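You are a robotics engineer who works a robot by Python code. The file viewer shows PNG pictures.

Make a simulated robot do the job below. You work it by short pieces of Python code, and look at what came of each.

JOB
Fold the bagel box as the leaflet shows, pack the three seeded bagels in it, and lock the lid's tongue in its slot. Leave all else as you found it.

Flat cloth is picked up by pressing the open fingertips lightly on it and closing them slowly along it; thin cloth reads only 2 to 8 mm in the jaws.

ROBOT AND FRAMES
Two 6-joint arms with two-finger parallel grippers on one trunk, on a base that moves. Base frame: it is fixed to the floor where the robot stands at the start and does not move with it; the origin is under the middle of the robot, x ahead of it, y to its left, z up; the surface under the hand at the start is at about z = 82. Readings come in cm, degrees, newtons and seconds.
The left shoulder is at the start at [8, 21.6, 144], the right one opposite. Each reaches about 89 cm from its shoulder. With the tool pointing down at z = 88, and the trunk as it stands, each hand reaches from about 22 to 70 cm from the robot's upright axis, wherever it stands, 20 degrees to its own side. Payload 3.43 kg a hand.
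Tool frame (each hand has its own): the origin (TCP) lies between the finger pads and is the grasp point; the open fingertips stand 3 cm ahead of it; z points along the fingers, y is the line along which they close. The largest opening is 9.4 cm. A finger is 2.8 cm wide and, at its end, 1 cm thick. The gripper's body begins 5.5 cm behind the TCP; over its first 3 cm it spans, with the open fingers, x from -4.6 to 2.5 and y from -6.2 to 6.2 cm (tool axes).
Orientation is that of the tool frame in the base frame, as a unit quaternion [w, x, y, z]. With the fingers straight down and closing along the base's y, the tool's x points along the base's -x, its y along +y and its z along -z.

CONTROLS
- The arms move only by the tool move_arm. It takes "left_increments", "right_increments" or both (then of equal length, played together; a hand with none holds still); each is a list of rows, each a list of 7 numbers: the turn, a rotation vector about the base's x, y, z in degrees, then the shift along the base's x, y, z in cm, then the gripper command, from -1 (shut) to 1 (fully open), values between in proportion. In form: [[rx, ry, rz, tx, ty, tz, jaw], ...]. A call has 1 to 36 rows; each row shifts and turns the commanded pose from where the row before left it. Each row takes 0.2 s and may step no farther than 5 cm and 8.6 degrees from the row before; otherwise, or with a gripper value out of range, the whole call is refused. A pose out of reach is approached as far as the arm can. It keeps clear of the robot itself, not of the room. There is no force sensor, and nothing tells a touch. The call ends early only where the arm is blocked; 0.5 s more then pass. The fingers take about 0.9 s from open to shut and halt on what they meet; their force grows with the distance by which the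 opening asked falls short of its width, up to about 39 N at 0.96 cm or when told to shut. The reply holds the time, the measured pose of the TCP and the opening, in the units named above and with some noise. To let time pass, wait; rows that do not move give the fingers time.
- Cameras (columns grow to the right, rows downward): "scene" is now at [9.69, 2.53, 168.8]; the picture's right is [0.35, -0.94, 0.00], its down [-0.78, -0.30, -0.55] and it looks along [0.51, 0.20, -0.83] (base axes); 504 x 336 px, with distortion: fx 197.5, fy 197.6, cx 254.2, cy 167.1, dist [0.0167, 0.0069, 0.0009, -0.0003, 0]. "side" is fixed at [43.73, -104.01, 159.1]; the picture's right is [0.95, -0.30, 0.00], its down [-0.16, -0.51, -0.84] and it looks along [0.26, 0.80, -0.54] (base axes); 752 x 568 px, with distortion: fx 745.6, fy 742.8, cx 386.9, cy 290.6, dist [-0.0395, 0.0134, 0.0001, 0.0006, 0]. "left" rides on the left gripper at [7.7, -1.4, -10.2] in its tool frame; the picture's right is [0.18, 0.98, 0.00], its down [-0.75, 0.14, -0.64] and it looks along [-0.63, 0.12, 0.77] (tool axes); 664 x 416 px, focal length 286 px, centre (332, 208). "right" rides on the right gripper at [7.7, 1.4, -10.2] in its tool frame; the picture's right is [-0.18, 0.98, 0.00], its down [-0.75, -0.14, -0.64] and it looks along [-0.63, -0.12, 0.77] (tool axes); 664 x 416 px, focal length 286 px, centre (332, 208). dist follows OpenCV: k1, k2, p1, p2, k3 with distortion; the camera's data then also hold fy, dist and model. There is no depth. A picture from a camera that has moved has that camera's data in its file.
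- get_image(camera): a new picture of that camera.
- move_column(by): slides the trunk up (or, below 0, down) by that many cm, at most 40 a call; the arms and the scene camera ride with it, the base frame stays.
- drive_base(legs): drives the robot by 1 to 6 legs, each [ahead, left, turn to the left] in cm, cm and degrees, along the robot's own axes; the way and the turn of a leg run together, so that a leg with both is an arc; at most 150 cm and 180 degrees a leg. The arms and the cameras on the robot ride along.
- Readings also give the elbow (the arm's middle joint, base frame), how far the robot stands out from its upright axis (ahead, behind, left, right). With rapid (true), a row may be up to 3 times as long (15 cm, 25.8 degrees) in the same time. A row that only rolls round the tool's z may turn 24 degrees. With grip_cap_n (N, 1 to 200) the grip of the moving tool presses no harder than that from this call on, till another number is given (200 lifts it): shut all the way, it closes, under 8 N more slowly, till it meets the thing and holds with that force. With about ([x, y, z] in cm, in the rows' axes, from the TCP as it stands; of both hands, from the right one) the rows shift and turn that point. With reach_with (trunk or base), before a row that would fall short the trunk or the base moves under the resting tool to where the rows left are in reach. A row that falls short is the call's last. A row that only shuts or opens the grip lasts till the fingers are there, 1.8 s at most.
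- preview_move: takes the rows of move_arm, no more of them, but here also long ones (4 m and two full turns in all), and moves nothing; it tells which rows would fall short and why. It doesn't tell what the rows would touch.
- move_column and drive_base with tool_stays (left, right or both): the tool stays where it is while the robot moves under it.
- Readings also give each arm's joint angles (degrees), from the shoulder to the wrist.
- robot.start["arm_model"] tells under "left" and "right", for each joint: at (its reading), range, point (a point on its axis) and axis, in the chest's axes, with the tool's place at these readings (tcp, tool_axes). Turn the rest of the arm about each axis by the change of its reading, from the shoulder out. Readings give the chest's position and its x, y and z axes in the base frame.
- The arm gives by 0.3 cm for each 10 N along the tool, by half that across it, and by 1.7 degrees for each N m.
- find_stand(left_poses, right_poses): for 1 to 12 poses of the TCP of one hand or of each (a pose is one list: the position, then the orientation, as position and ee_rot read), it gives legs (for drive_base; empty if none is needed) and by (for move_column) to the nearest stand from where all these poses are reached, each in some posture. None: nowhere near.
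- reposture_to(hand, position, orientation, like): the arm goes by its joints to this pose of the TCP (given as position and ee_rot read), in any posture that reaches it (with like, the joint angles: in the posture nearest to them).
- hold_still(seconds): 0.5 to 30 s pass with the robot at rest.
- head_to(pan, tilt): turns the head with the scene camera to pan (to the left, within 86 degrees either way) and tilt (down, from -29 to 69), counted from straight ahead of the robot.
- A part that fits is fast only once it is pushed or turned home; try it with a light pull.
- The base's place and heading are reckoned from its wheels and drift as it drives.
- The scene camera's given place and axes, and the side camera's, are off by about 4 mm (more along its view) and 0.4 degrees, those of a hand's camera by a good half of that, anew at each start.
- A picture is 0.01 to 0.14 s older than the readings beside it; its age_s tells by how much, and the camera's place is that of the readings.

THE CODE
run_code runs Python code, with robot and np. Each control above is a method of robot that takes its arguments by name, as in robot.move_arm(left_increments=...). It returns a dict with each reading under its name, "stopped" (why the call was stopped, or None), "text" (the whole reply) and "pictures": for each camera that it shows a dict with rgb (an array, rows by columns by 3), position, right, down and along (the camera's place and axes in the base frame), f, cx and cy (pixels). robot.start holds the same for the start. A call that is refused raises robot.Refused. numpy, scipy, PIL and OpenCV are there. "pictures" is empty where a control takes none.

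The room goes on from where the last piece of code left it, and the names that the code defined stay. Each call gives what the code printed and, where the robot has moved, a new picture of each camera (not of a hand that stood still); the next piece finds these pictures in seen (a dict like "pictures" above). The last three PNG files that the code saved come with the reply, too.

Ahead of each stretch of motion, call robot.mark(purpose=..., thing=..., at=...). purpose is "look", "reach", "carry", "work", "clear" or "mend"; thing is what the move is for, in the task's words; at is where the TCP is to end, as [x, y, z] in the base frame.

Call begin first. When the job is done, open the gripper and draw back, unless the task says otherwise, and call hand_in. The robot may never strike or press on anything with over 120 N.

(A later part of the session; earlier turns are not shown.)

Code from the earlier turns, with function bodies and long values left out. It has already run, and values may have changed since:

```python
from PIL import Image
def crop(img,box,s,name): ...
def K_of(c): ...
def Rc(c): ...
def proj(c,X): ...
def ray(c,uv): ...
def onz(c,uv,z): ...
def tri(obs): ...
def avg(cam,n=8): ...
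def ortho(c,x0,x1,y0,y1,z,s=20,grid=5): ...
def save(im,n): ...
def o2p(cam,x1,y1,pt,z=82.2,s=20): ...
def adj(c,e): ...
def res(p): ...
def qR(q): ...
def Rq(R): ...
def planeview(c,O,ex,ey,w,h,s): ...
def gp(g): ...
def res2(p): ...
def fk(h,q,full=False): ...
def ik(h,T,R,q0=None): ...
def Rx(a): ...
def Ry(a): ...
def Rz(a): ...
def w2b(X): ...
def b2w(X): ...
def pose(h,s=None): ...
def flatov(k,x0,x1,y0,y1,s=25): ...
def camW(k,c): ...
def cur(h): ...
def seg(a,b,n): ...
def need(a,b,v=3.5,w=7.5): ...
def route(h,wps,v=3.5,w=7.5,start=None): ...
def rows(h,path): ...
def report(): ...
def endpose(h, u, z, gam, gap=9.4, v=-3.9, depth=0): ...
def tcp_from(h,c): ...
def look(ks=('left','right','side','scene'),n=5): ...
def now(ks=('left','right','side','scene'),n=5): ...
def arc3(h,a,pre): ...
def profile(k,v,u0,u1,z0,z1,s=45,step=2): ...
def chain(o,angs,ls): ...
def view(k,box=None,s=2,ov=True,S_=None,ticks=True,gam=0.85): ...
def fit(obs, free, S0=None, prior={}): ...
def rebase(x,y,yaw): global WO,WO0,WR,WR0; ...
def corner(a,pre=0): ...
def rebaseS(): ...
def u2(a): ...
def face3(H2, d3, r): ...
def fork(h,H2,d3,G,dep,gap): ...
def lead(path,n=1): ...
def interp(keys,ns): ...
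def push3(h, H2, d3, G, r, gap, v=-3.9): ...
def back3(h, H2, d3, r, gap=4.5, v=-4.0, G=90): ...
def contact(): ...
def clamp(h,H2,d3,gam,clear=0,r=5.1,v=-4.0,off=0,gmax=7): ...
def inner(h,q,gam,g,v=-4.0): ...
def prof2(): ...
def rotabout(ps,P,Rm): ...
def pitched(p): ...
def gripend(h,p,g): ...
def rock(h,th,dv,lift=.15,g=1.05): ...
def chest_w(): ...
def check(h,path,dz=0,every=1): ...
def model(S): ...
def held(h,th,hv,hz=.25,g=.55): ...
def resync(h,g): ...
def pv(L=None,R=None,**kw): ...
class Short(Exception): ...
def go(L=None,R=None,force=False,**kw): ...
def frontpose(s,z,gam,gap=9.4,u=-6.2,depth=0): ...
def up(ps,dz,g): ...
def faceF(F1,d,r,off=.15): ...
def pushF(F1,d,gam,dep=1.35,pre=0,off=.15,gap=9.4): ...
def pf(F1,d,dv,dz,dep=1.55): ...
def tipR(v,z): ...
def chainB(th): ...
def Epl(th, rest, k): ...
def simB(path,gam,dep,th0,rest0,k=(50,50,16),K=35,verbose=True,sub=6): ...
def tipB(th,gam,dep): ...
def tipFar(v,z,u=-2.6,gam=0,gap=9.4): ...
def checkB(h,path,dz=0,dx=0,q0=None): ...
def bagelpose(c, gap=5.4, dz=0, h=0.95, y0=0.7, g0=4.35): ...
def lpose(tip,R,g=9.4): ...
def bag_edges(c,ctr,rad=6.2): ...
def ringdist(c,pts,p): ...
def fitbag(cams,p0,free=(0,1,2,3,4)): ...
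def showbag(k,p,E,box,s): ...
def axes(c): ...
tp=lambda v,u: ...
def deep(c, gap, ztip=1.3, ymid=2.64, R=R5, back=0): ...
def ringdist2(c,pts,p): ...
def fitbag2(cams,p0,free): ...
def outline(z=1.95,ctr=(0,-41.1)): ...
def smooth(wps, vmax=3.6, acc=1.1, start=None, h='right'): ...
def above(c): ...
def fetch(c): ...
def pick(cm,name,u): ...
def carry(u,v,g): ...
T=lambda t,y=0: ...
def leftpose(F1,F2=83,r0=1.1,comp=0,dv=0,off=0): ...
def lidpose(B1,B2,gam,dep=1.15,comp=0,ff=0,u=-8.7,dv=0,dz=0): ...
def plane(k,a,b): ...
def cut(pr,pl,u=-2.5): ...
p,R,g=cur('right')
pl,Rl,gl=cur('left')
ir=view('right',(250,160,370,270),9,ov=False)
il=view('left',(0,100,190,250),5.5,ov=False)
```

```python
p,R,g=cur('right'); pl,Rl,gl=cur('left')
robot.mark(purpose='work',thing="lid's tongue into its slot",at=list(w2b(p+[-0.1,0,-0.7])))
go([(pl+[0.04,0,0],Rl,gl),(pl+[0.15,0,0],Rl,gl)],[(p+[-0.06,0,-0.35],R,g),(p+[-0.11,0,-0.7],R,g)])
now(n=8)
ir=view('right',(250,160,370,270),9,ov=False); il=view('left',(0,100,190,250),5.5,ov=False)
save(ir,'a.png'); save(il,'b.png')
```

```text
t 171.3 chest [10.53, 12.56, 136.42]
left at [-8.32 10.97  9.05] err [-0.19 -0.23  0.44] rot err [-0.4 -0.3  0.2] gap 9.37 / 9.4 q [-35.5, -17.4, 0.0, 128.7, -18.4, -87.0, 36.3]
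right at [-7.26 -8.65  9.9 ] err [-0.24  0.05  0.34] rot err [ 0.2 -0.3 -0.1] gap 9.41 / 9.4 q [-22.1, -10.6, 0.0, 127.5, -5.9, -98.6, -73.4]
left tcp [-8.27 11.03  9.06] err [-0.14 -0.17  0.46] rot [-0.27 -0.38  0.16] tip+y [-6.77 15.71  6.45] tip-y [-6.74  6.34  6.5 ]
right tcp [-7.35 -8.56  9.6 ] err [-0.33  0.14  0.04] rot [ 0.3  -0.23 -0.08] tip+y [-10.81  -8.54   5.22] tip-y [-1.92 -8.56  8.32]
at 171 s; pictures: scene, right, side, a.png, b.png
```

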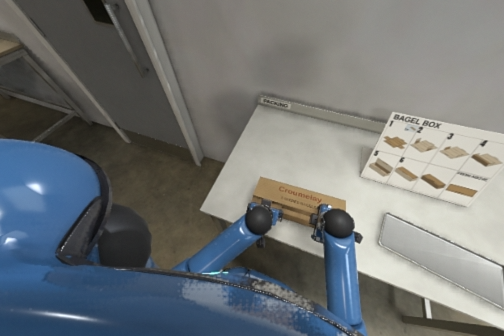

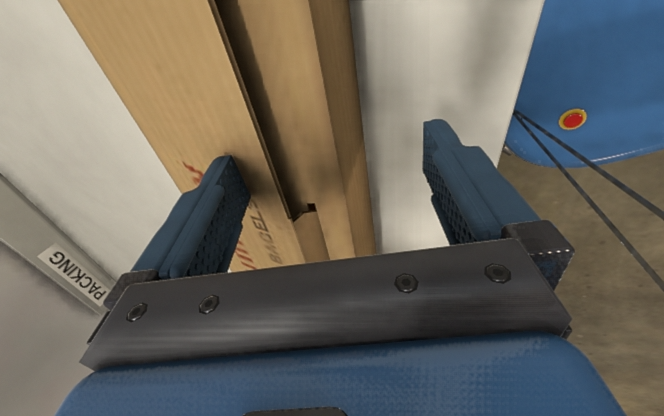

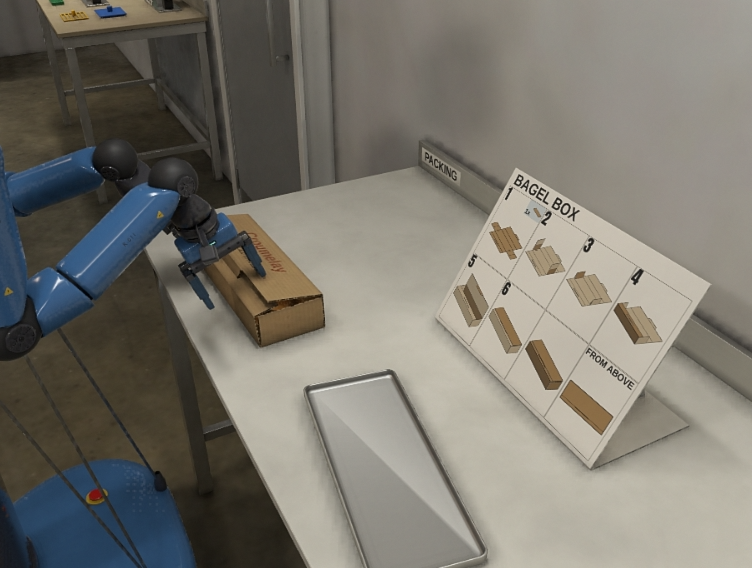

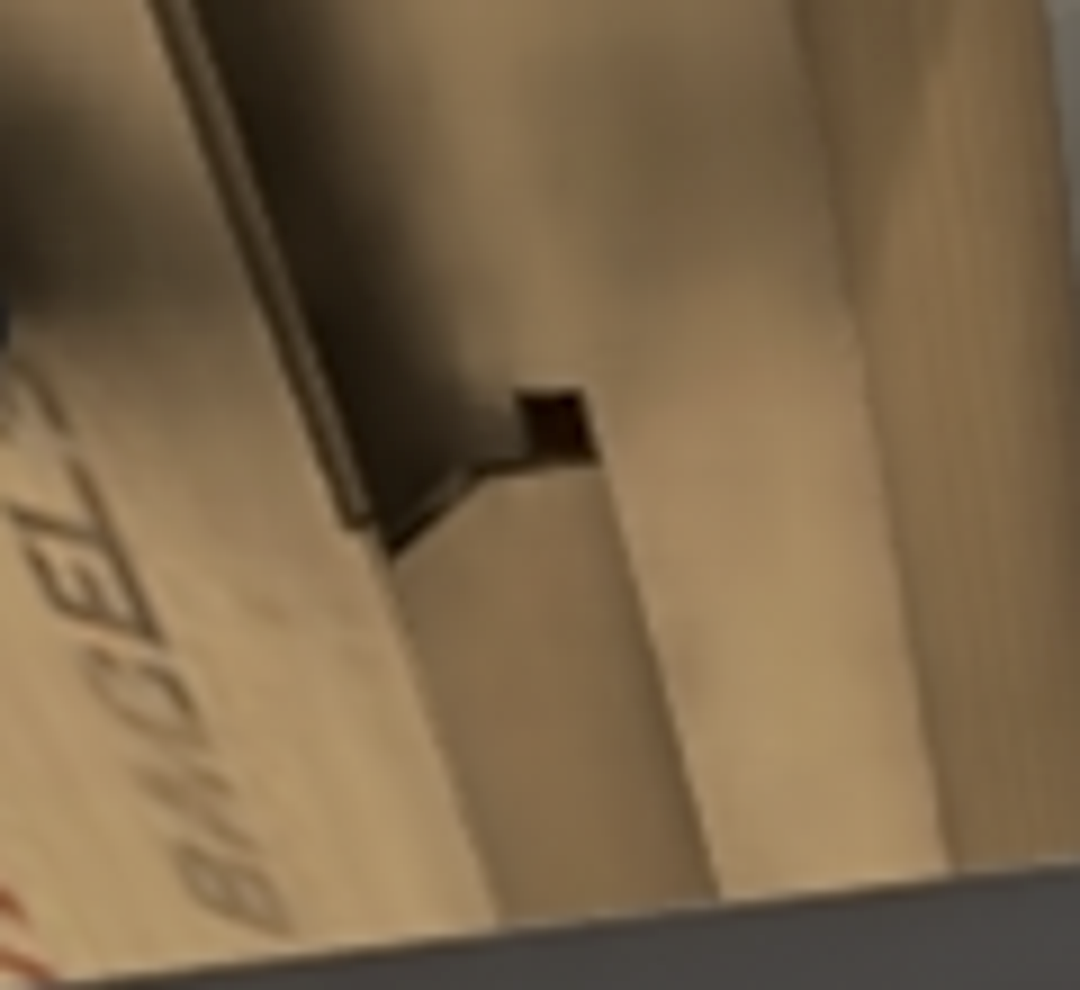

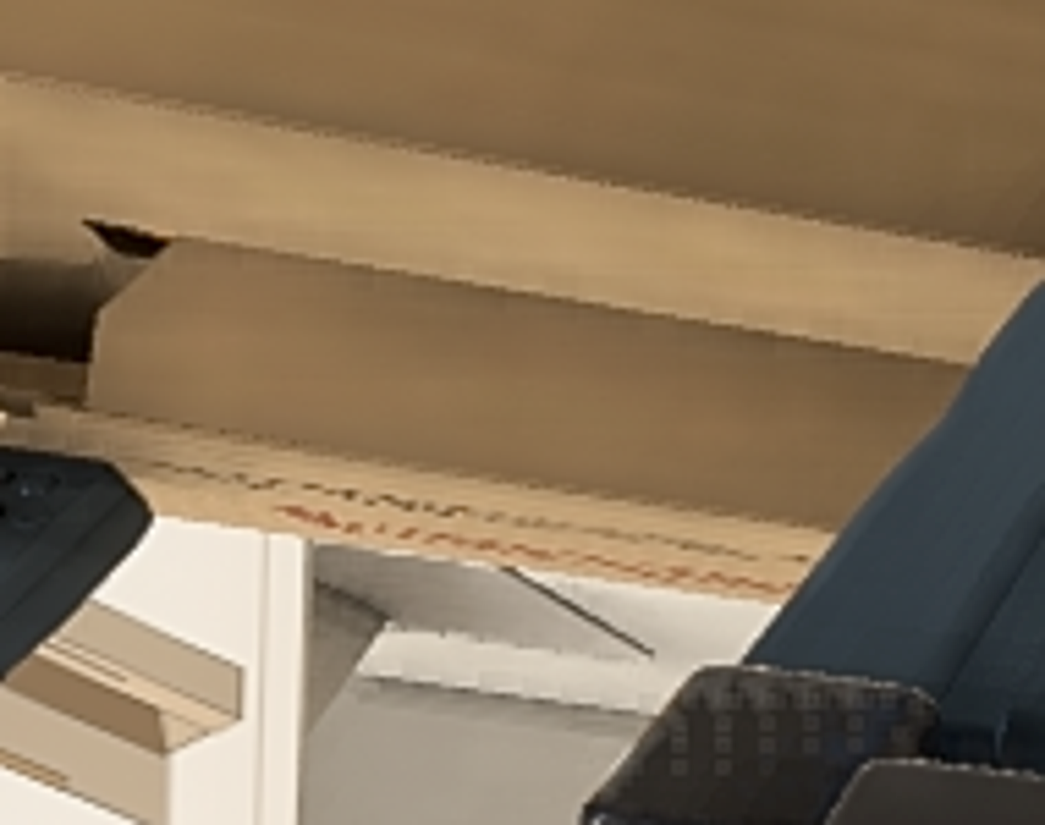

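```python
p,R,g=cur('right'); pl,Rl,gl=cur('left')
robot.mark(purpose='work',thing="press the lid's tongue home in its slot",at=list(w2b(p+[-0.1,0,-1.8])))
go([(pl+[d,0,0],Rl,gl) for d in (0.22,0.45,0.62,0.68,0.68)],[(p+[a,0,b],R,g) for a,b in ((-.04,-.45),(-.07,-.9),(-.09,-1.3),(-.1,-1.6),(-.1,-1.8))])
now(n=8)
ir=view('right',(250,160,370,270),9,ov=False); il=view('left',(0,100,190,250),5.5,ov=False)
save(ir,'a.png'); save(il,'b.png'); save(view('side',(170,190,350,360),6,ov=False),'c.png')
```

```text
t 172.5 chest [10.38, 12.75, 136.33]
left at [-7.66 10.96  9.17] err [-0.2  -0.24  0.56] rot err [-0.4 -0.3  0.2] gap 9.34 / 9.4 q [-34.6, -16.6, 0.0, 127.9, -18.0, -86.7, 35.5]
right at [-7.38 -8.57  8.43] err [-0.26  0.13  0.67] rot err [ 0.  -1.1 -0.1] gap 9.41 / 9.4 q [-22.3, -11.9, 0.0, 125.6, -6.2, -94.7, -72.8]
left tcp [-7.57 10.9   9.  ] err [-0.12 -0.3   0.39] rot [-0.27 -0.48  0.09] tip+y [-6.05 15.56  6.39] tip-y [-6.04  6.22  6.44]
right tcp [-7.42 -8.56  8.16] err [-0.3   0.14  0.4 ] rot [ 0.29 -1.05 -0.02] tip+y [-10.81  -8.53   3.72] tip-y [-1.97 -8.55  6.95]
at 173 s; pictures: scene, right, left, side, a.png, b.png, c.png
```

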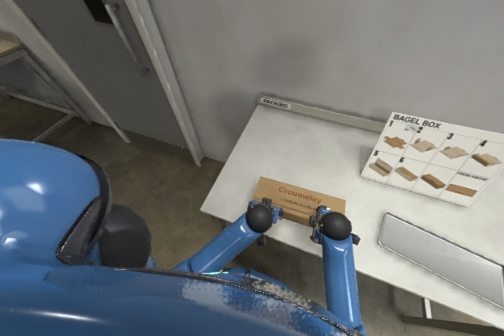

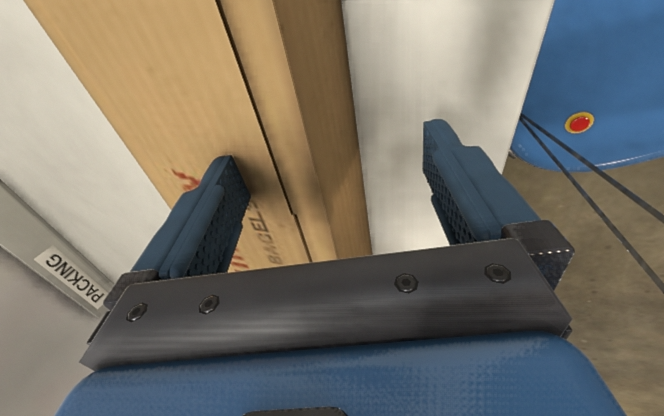

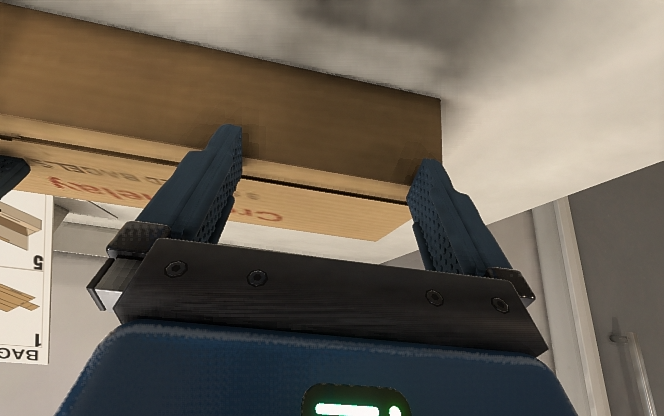

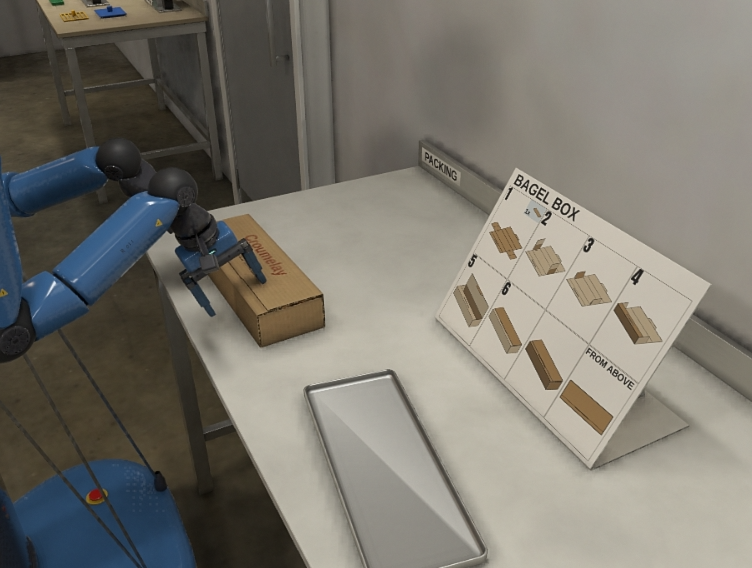

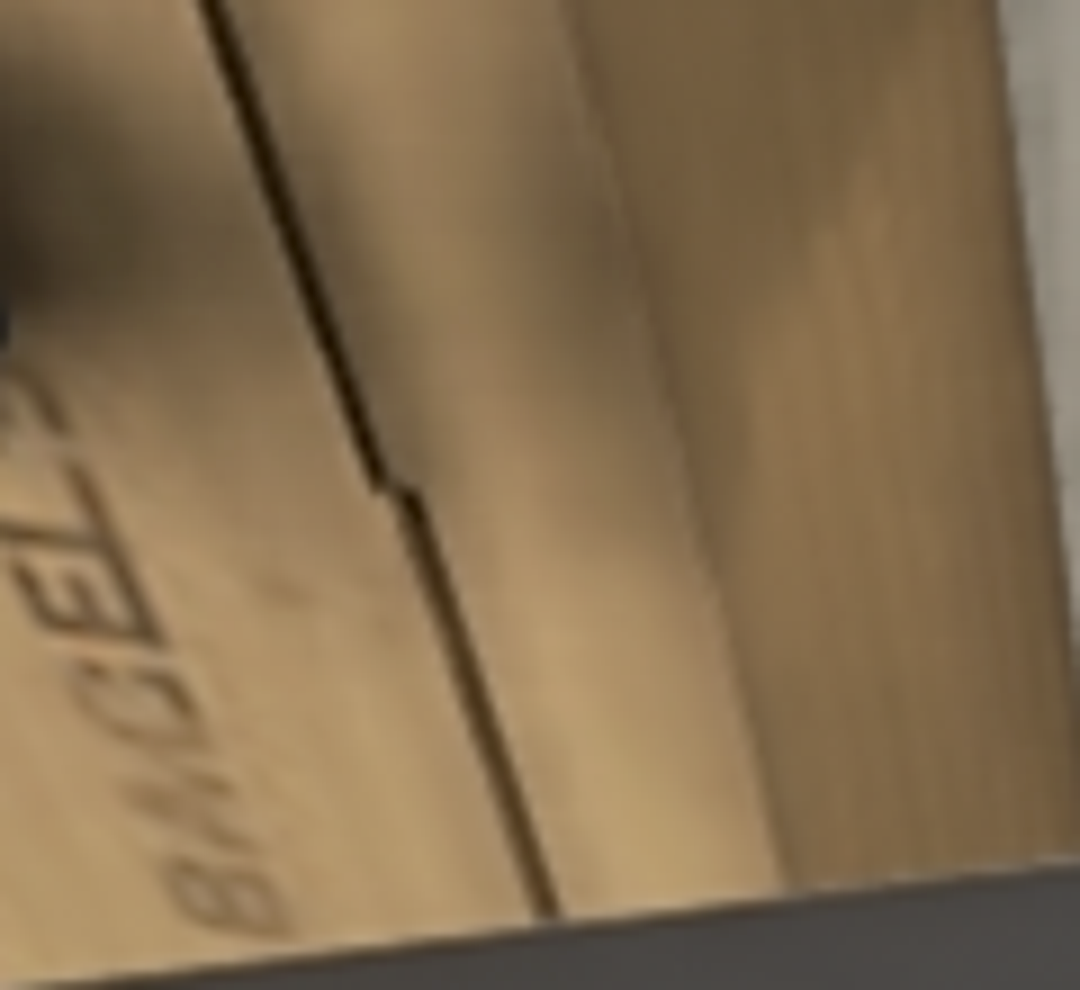

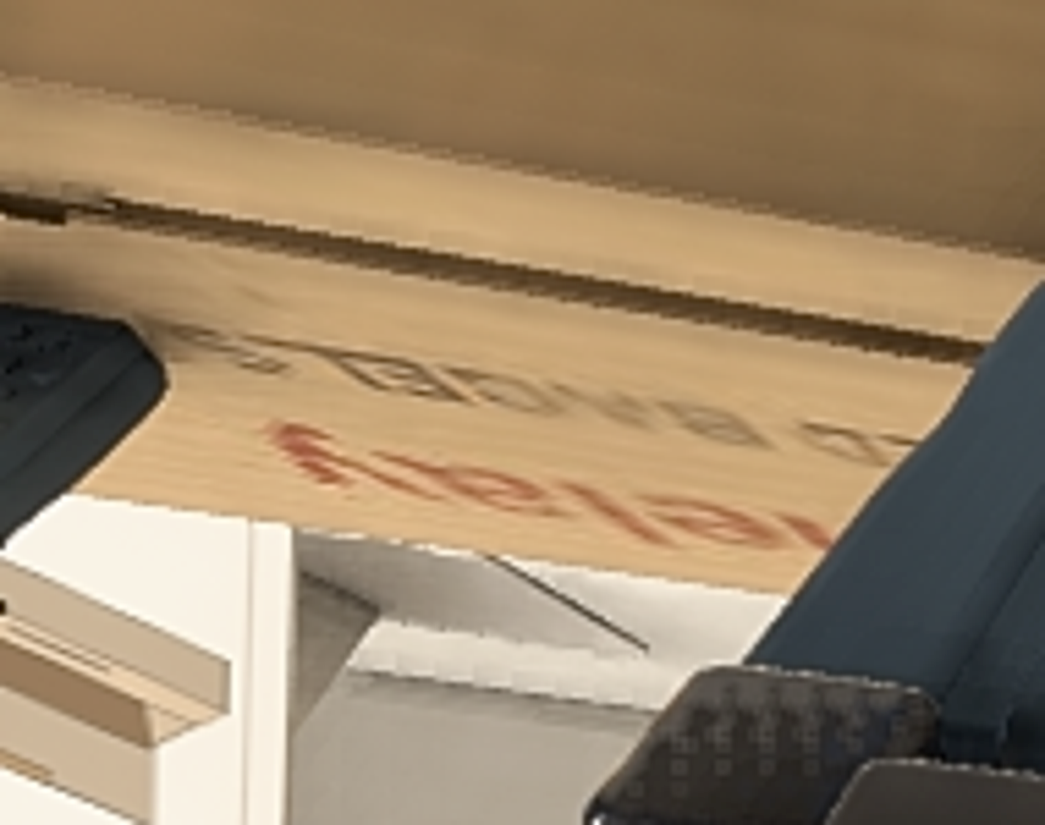

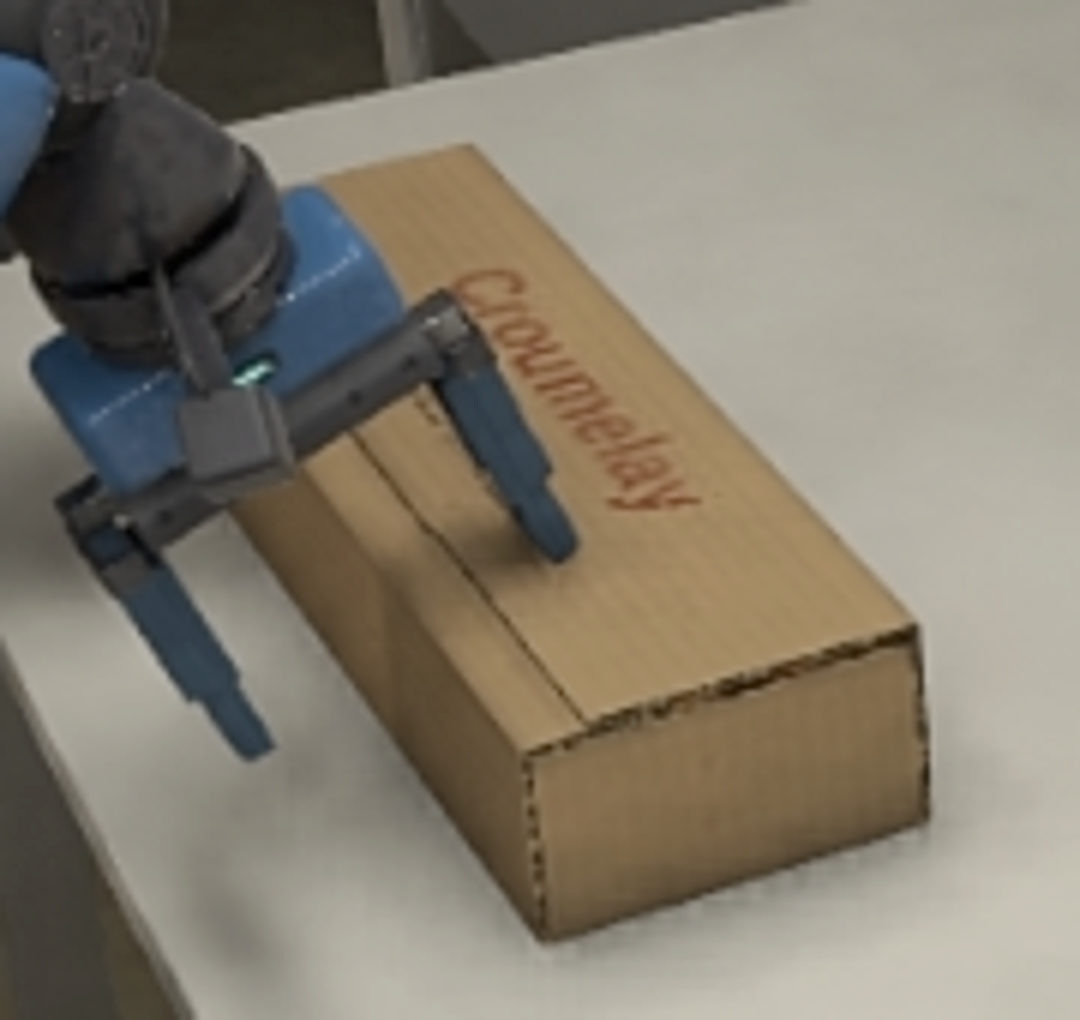

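```python
p,R,g=cur('right')
robot.mark(purpose='clear',thing="let go of the lid",at=list(w2b(p+[-0.3,0,1.4])))
go(None,[(p+[-0.12,0,0.35],R,g),(p+[-0.25,0,0.85],R,g),(p+[-0.3,0,1.4],R,g)])
now(n=8)
ir=view('right',(250,160,370,270),9,ov=False); il=view('left',(0,100,190,250),5.5,ov=False)
save(ir,'a.png'); save(il,'b.png'); save(view('side',(170,190,350,360),6,ov=False),'c.png')
```

```text
t 174.2 chest [10.6, 12.69, 136.27]
left at [-7.61 10.95  9.17] err [-0.15 -0.25  0.56] rot err [-0.4 -0.3  0.2] gap 9.34 / 9.4 q [-34.6, -16.6, 0.0, 128.0, -18.0, -86.8, 35.4]
right at [-7.68 -8.58  9.33] err [-0.26  0.12  0.17] rot err [ 0.  -0.   0.1] gap 9.41 / 9.4 q [-22.1, -11.3, 0.0, 127.0, -5.8, -97.6, -73.3]
left tcp [-7.51 10.88  9.11] err [-0.06 -0.32  0.5 ] rot [-0.27 -0.36  0.07] tip+y [-6.   15.54  6.5 ] tip-y [-5.99  6.2   6.54]
right tcp [-7.6  -8.65  9.01] err [-0.18  0.05 -0.15] rot [0.22 0.17 0.05] tip+y [-11.08  -8.64   4.65] tip-y [-2.18 -8.64  7.68]
at 174 s; pictures: scene, right, side, a.png, b.png, c.png
```

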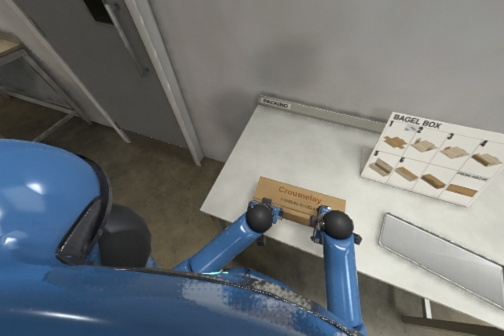

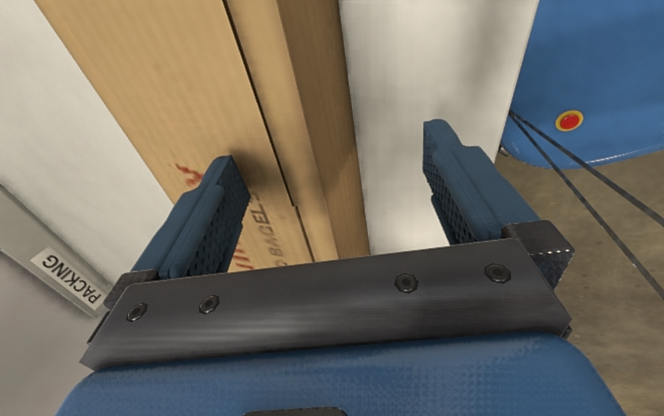

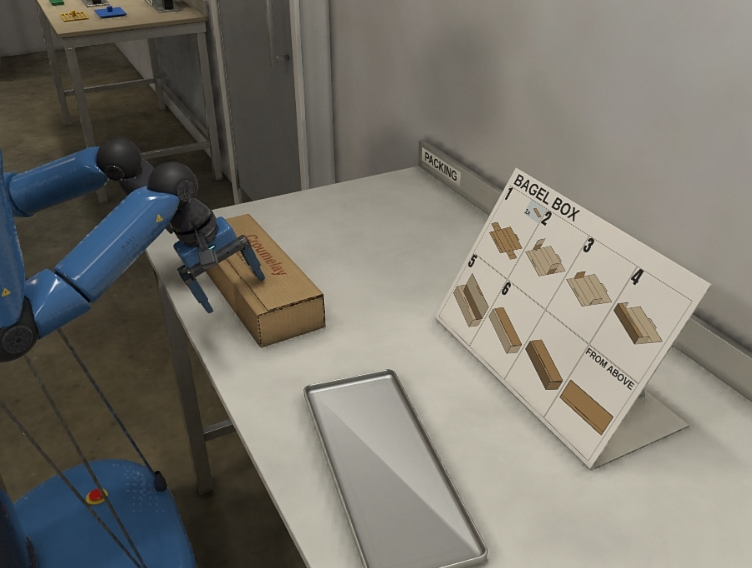

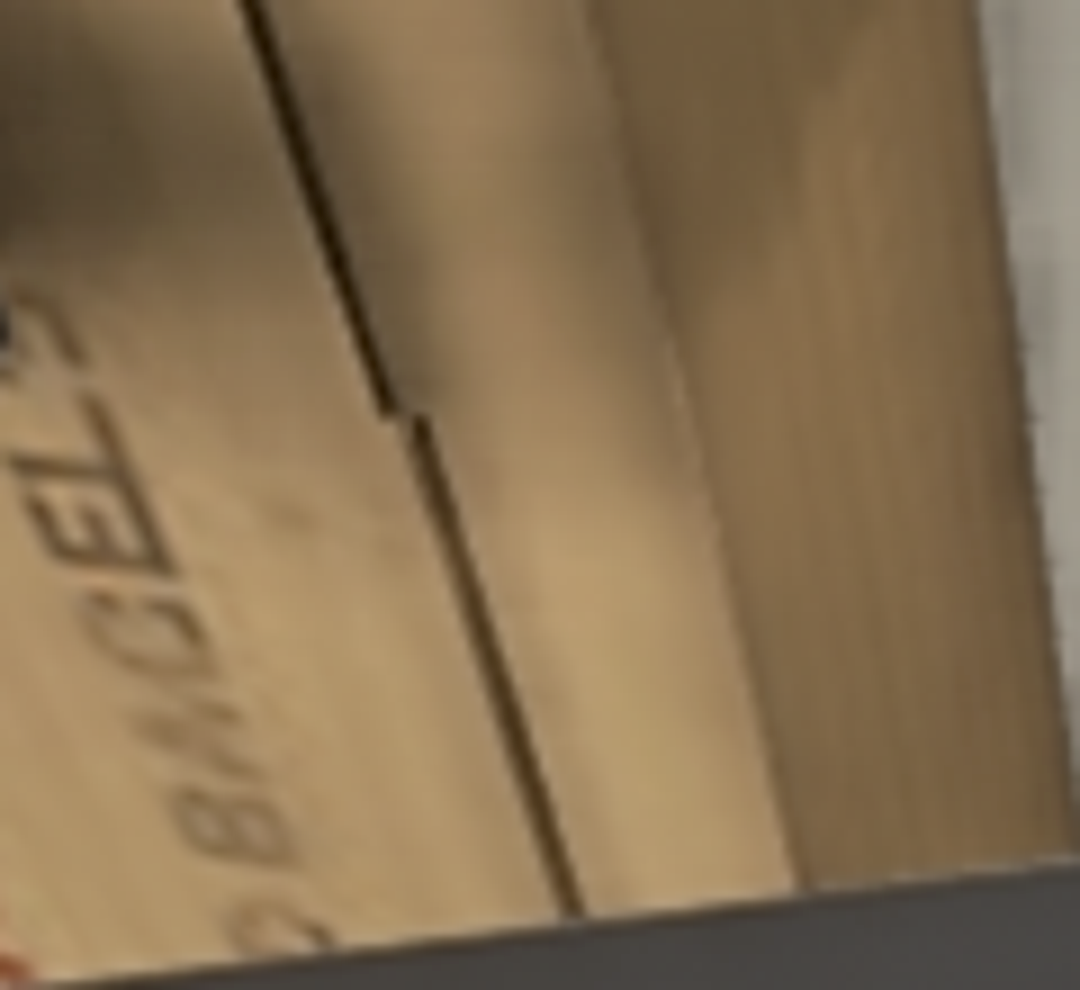

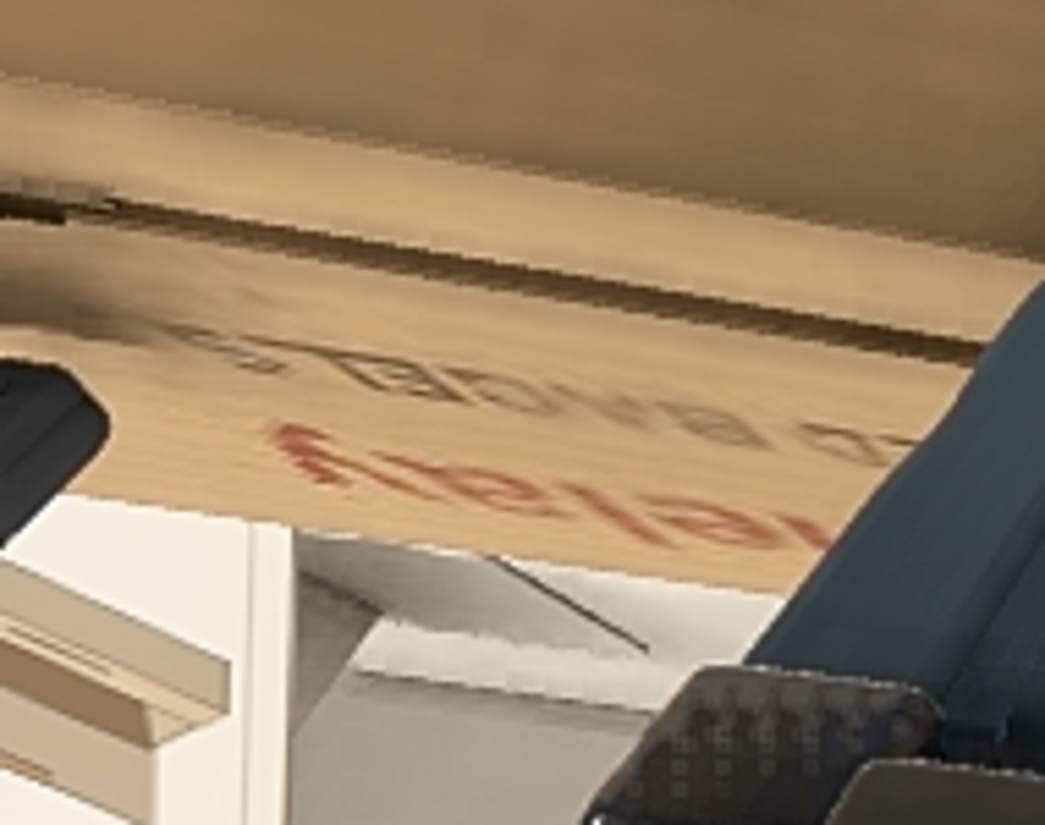

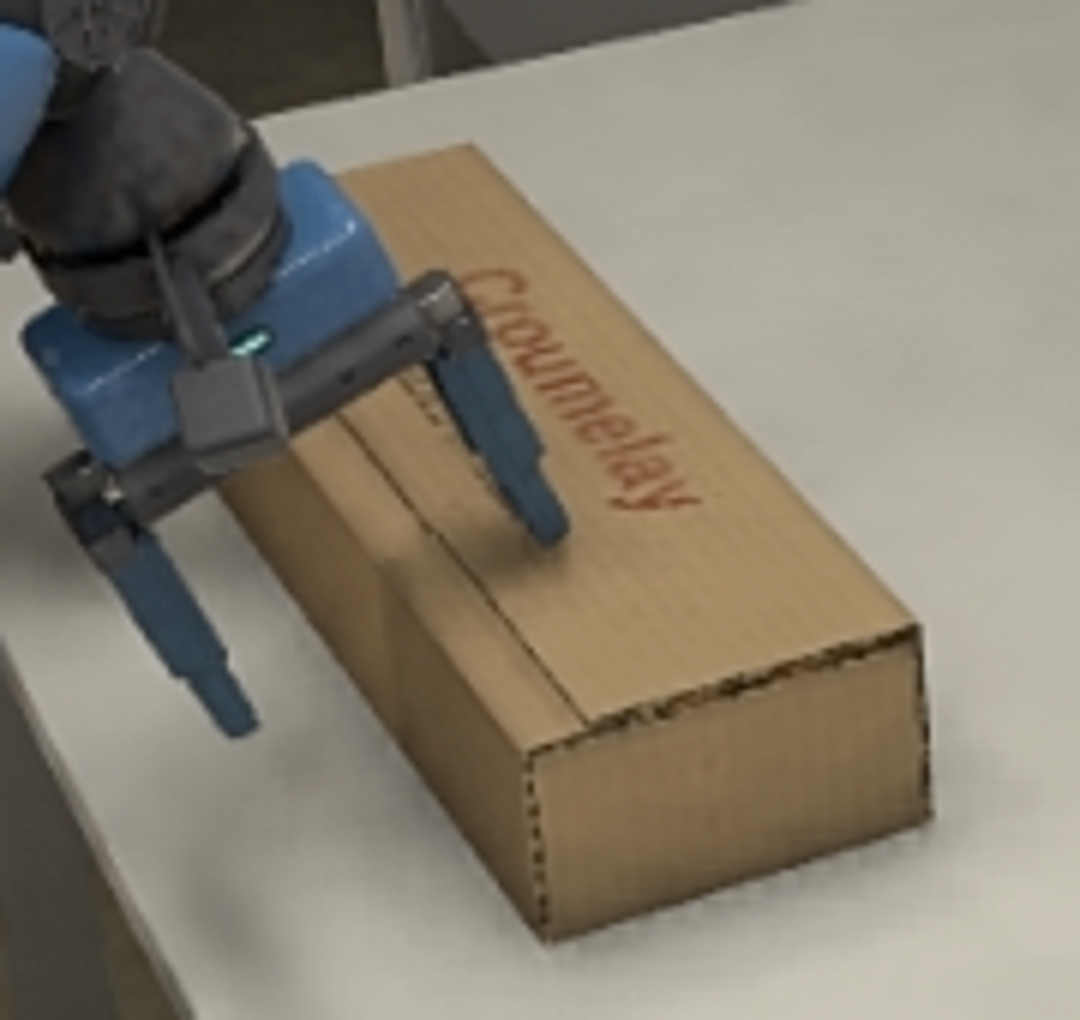

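```python
pl,Rl,gl=cur('left')
robot.mark(purpose='clear',thing="let go of the box's front wall",at=list(w2b(pl+[-1.3,0,2.2])))
go([(pl+d,Rl,gl) for d in ([-0.15,0,0.45],[-0.6,0,1.2],[-1.3,0,2.2])],None)
now(n=8)
ir=view('right',None,1.7,ov=False); il=view('left',None,1.7,ov=False)
save(ir,'a.png'); save(il,'b.png'); save(view('side',(170,190,350,360),6,ov=False),'c.png')
```

```text
t 175.4 chest [10.75, 12.66, 136.46]
left at [-8.77 10.93 10.89] err [-0.02 -0.27  0.08] rot err [0.6 0.1 0.3] gap 9.36 / 9.4 q [-36.6, -16.9, 0.0, 131.8, -19.4, -91.5, 35.9]
right at [-7.43 -8.54  9.23] err [-0.01  0.16  0.07] rot err [0.1 0.1 0.1] gap 9.41 / 9.4 q [-22.1, -11.3, 0.0, 127.0, -5.8, -97.6, -73.3]
left tcp [-8.55 11.09 10.84] err [ 0.2  -0.11  0.04] rot [0.71 0.06 0.48] tip+y [-7.09 15.82  8.3 ] tip-y [-7.02  6.46  8.19]
right tcp [-7.53 -8.61  9.06] err [-0.11  0.09 -0.1 ] rot [0.26 0.17 0.09] tip+y [-11.02  -8.59   4.7 ] tip-y [-2.11 -8.59  7.74]
at 175 s; pictures: scene, left, side, a.png, b.png, c.png
```

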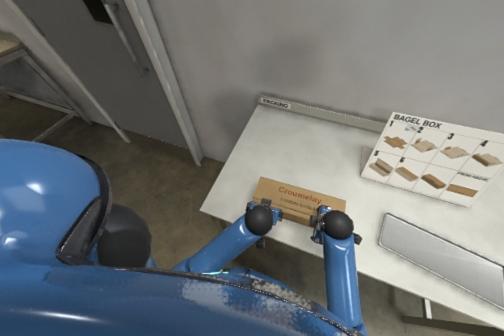

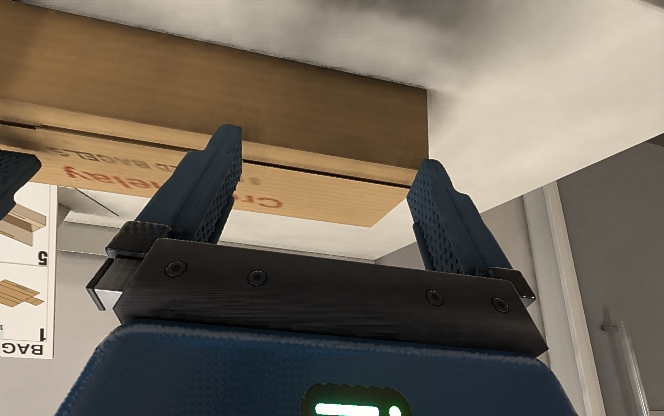

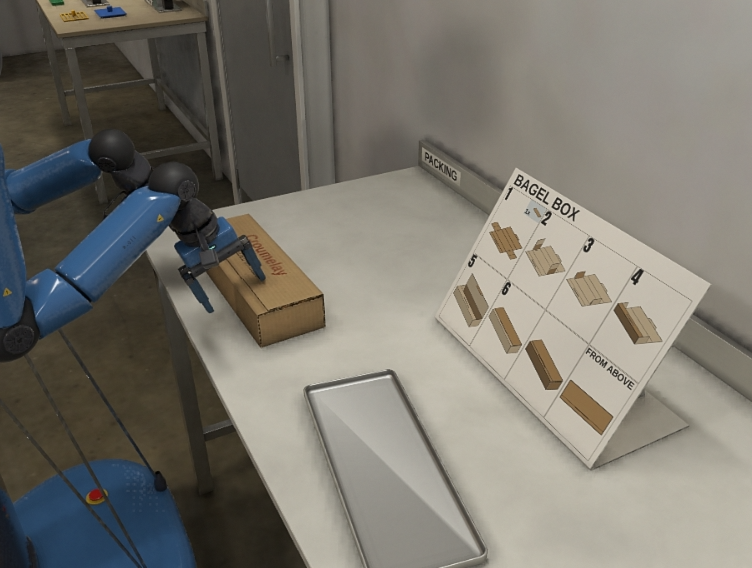

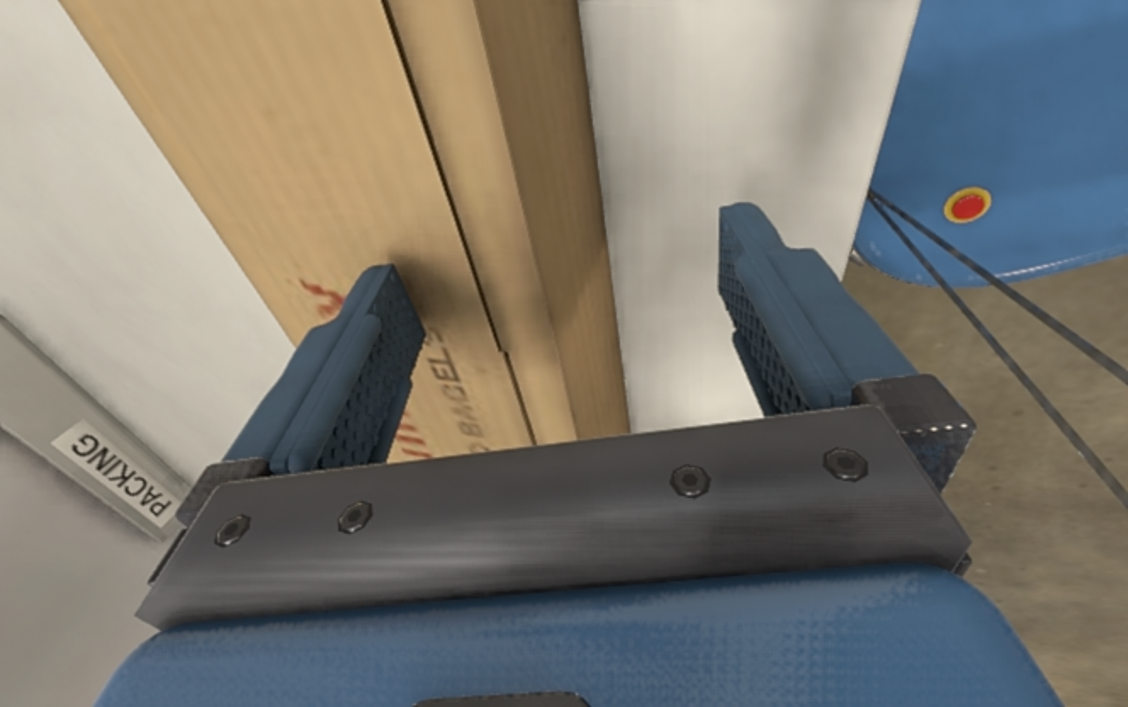

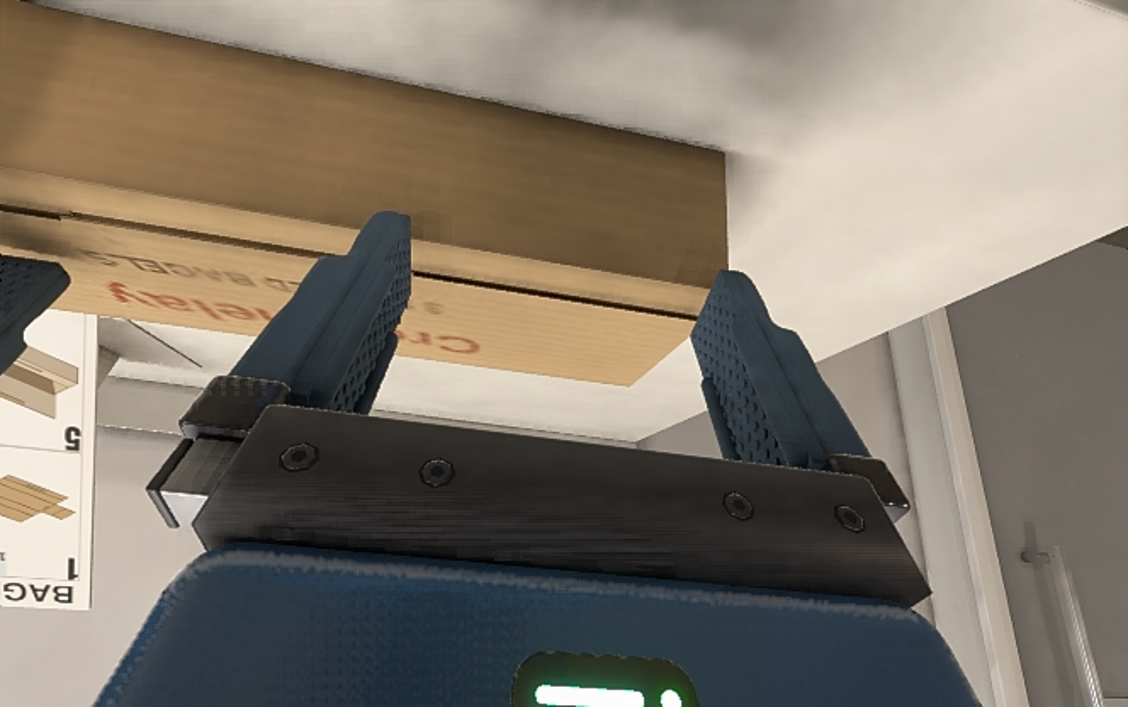

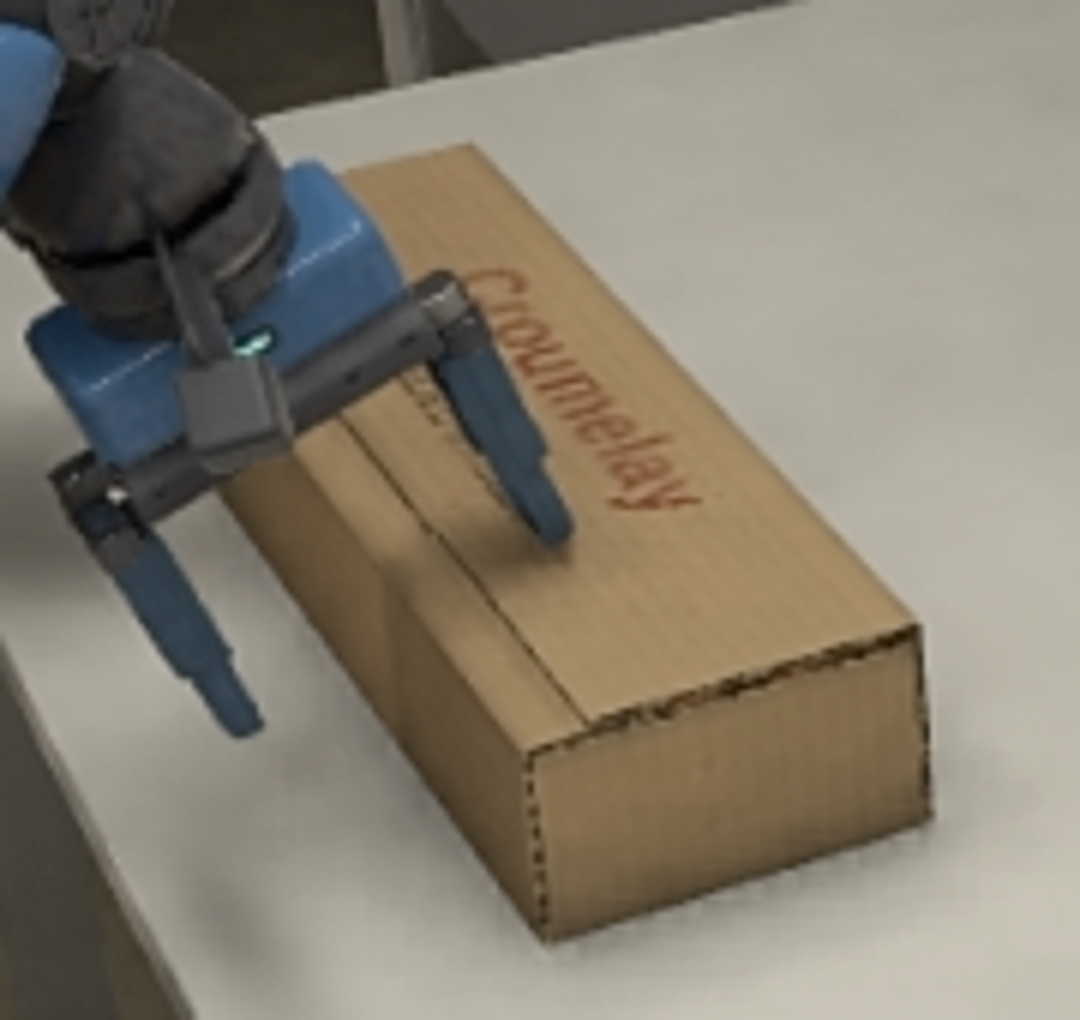

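```python
p,R,g=cur('right'); pl,Rl,gl=cur('left')
PR=smooth([(p+[-1.2,-0.8,4],Ry(-7)@R,9.4),(np.array([-11,-20,22.]),Ry(-32)@R,9.4)],h='right')
PL=smooth([(pl+[-1.0,1,3.5],Ry(-5)@Rl,9.4),(np.array([-11,23,23.]),Ry(-24)@Rl,9.4)],h='left')
n=max(len(PR),len(PL)); PR+= [PR[-1]]*(n-len(PR)); PL+=[PL[-1]]*(n-len(PL))
for a,b in zip(PL,PR):
    print(a[0].round(1),b[0].round(1),'far tip',(b[0]+b[1]@[0,-4.7,3]).round(1),'near tip',(b[0]+b[1]@[0,4.7,3]).round(1),'L tip',(a[0]+a[1]@[0,-4.7,3]).round(1))
print(pv(PL,PR))
```

```text
[-9.  11.3 11.5] [-7.7 -8.8  9.9] far tip [-2.2 -8.8  8.7] near tip [-11.   -8.8   5.5] L tip [-7.4  6.6  9. ]
[-9.5 11.8 13.3] [-8.2 -9.1 11.7] far tip [-2.7 -9.1 10.8] near tip [-11.3  -9.1   7.1] L tip [-7.9  7.1 10.8]
[-10.   12.9  15.5] [-8.9 -9.9 14.2] far tip [-3.3 -9.9 13.7] near tip [-11.6  -9.9   9.3] L tip [-8.2  8.2 13.2]
[-10.4  14.8  18.1] [ -9.6 -11.7  16.8] far tip [ -4.1 -11.7  17. ] near tip [-11.8 -11.7  11.7] L tip [-8.4 10.1 15.8]
[-10.8  17.5  20.3] [-10.3 -14.3  19.2] far tip [ -4.8 -14.3  20. ] near tip [-11.9 -14.3  13.8] L tip [-8.6 12.8 18.2]
[-10.9  20.2  21.9] [-10.7 -17.1  20.8] far tip [ -5.3 -17.1  22.1] near tip [-11.8 -17.1  15.3] L tip [-8.6 15.5 20. ]
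[-11.   22.1  22.7] [-10.9 -19.1  21.7] far tip [ -5.6 -19.1  23.3] near tip [-11.7 -19.1  16.2] L tip [-8.6 17.4 20.9]
[-11.  23.  23.] [-11. -20.  22.] far tip [ -5.7 -20.   23.8] near tip [-11.6 -20.   16.5] L tip [-8.6 18.3 21.2]
left hand would fall short: row 5, 6, 7, 8 (row 5: joint 3 at its end (1 is at the shoulder); short by 2.9 cm and 4.0 degrees; the last pose is in reach with the trunk moved by 10.0 cm; with reach_with the robot looks for a place from which the rows are in reach)
right hand would fall short: row 5, 6, 7, 8 (row 5: joint 3 at its end (1 is at the shoulder); short by 1.9 cm and 3.0 degrees; the last pose is in reach with the trunk moved by 5.0 cm; with reach_with the robot looks for a place from which the rows are in reach)
at 175 s; pictures: scene, side
```

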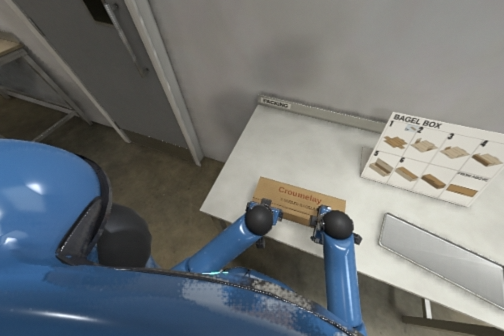

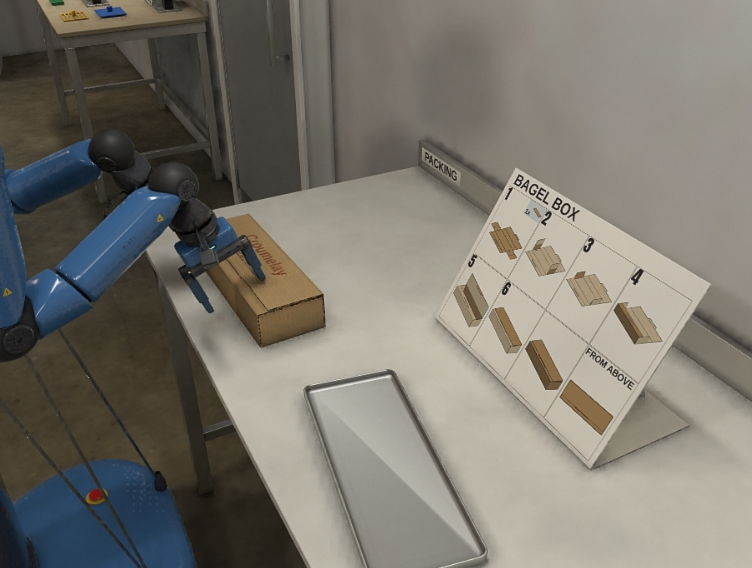

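```python
p,R,g=cur('right')
robot.mark(purpose='clear',thing="both hands clear of the closed bagel box",at=list(w2b(p+[0,0,15])))
r=robot.move_column(by=15)
print(r['text'])
ims={k:robot.get_image(camera=k)['pictures'][k]['rgb'] for k in ('side','scene','left','right')}
Image.fromarray(ims['side']).crop((140,170,380,370)).resize((1200,1000),Image.BICUBIC).save('a.png')
Image.fromarray(ims['right']).resize((1128,707),Image.BICUBIC).save('b.png')
Image.fromarray(ims['left']).resize((1128,707),Image.BICUBIC).save('c.png')
```

```text
time: 177.7
left_position: [45.87, 26.77, 107.16]
left_ee_rot: [0.256, -0.107, 0.96, 0.034]
left_finger_gap: 9.36
left_joint angles: [-36.6, -16.8, 0.0, 131.8, -19.4, -91.6, 35.9]
left_elbow: [8.9, 38.61, 115.01]
right_position: [51.29, 7.91, 105.47]
right_ee_rot: [-0.129, 0.77, -0.616, 0.102]
right_finger_gap: 9.41
right_joint angles: [-22.2, -11.4, 0.0, 127.1, -5.8, -97.7, -73.1]
right_elbow: [18.98, -9.48, 114.49]
right hand out of reach, approached as far as the arm can: row 1
trunk travel left (down, up): [-84.0, 0.0]
robot x, y, heading: [10.45, 12.73, 8.9]
stands out: [45.8, 39.3, 37.4, 37.9]
chest position: [10.77, 12.62, 150.7]
chest axes: [[0.9877, 0.1563, -0.0001], [-0.1563, 0.9877, 0.0], [0.0001, 0.0, 1.0]]
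head pan, tilt: [20.8, 56.6]
at 178 s; pictures: scene, right, left, side, a.png, b.png, c.png
```

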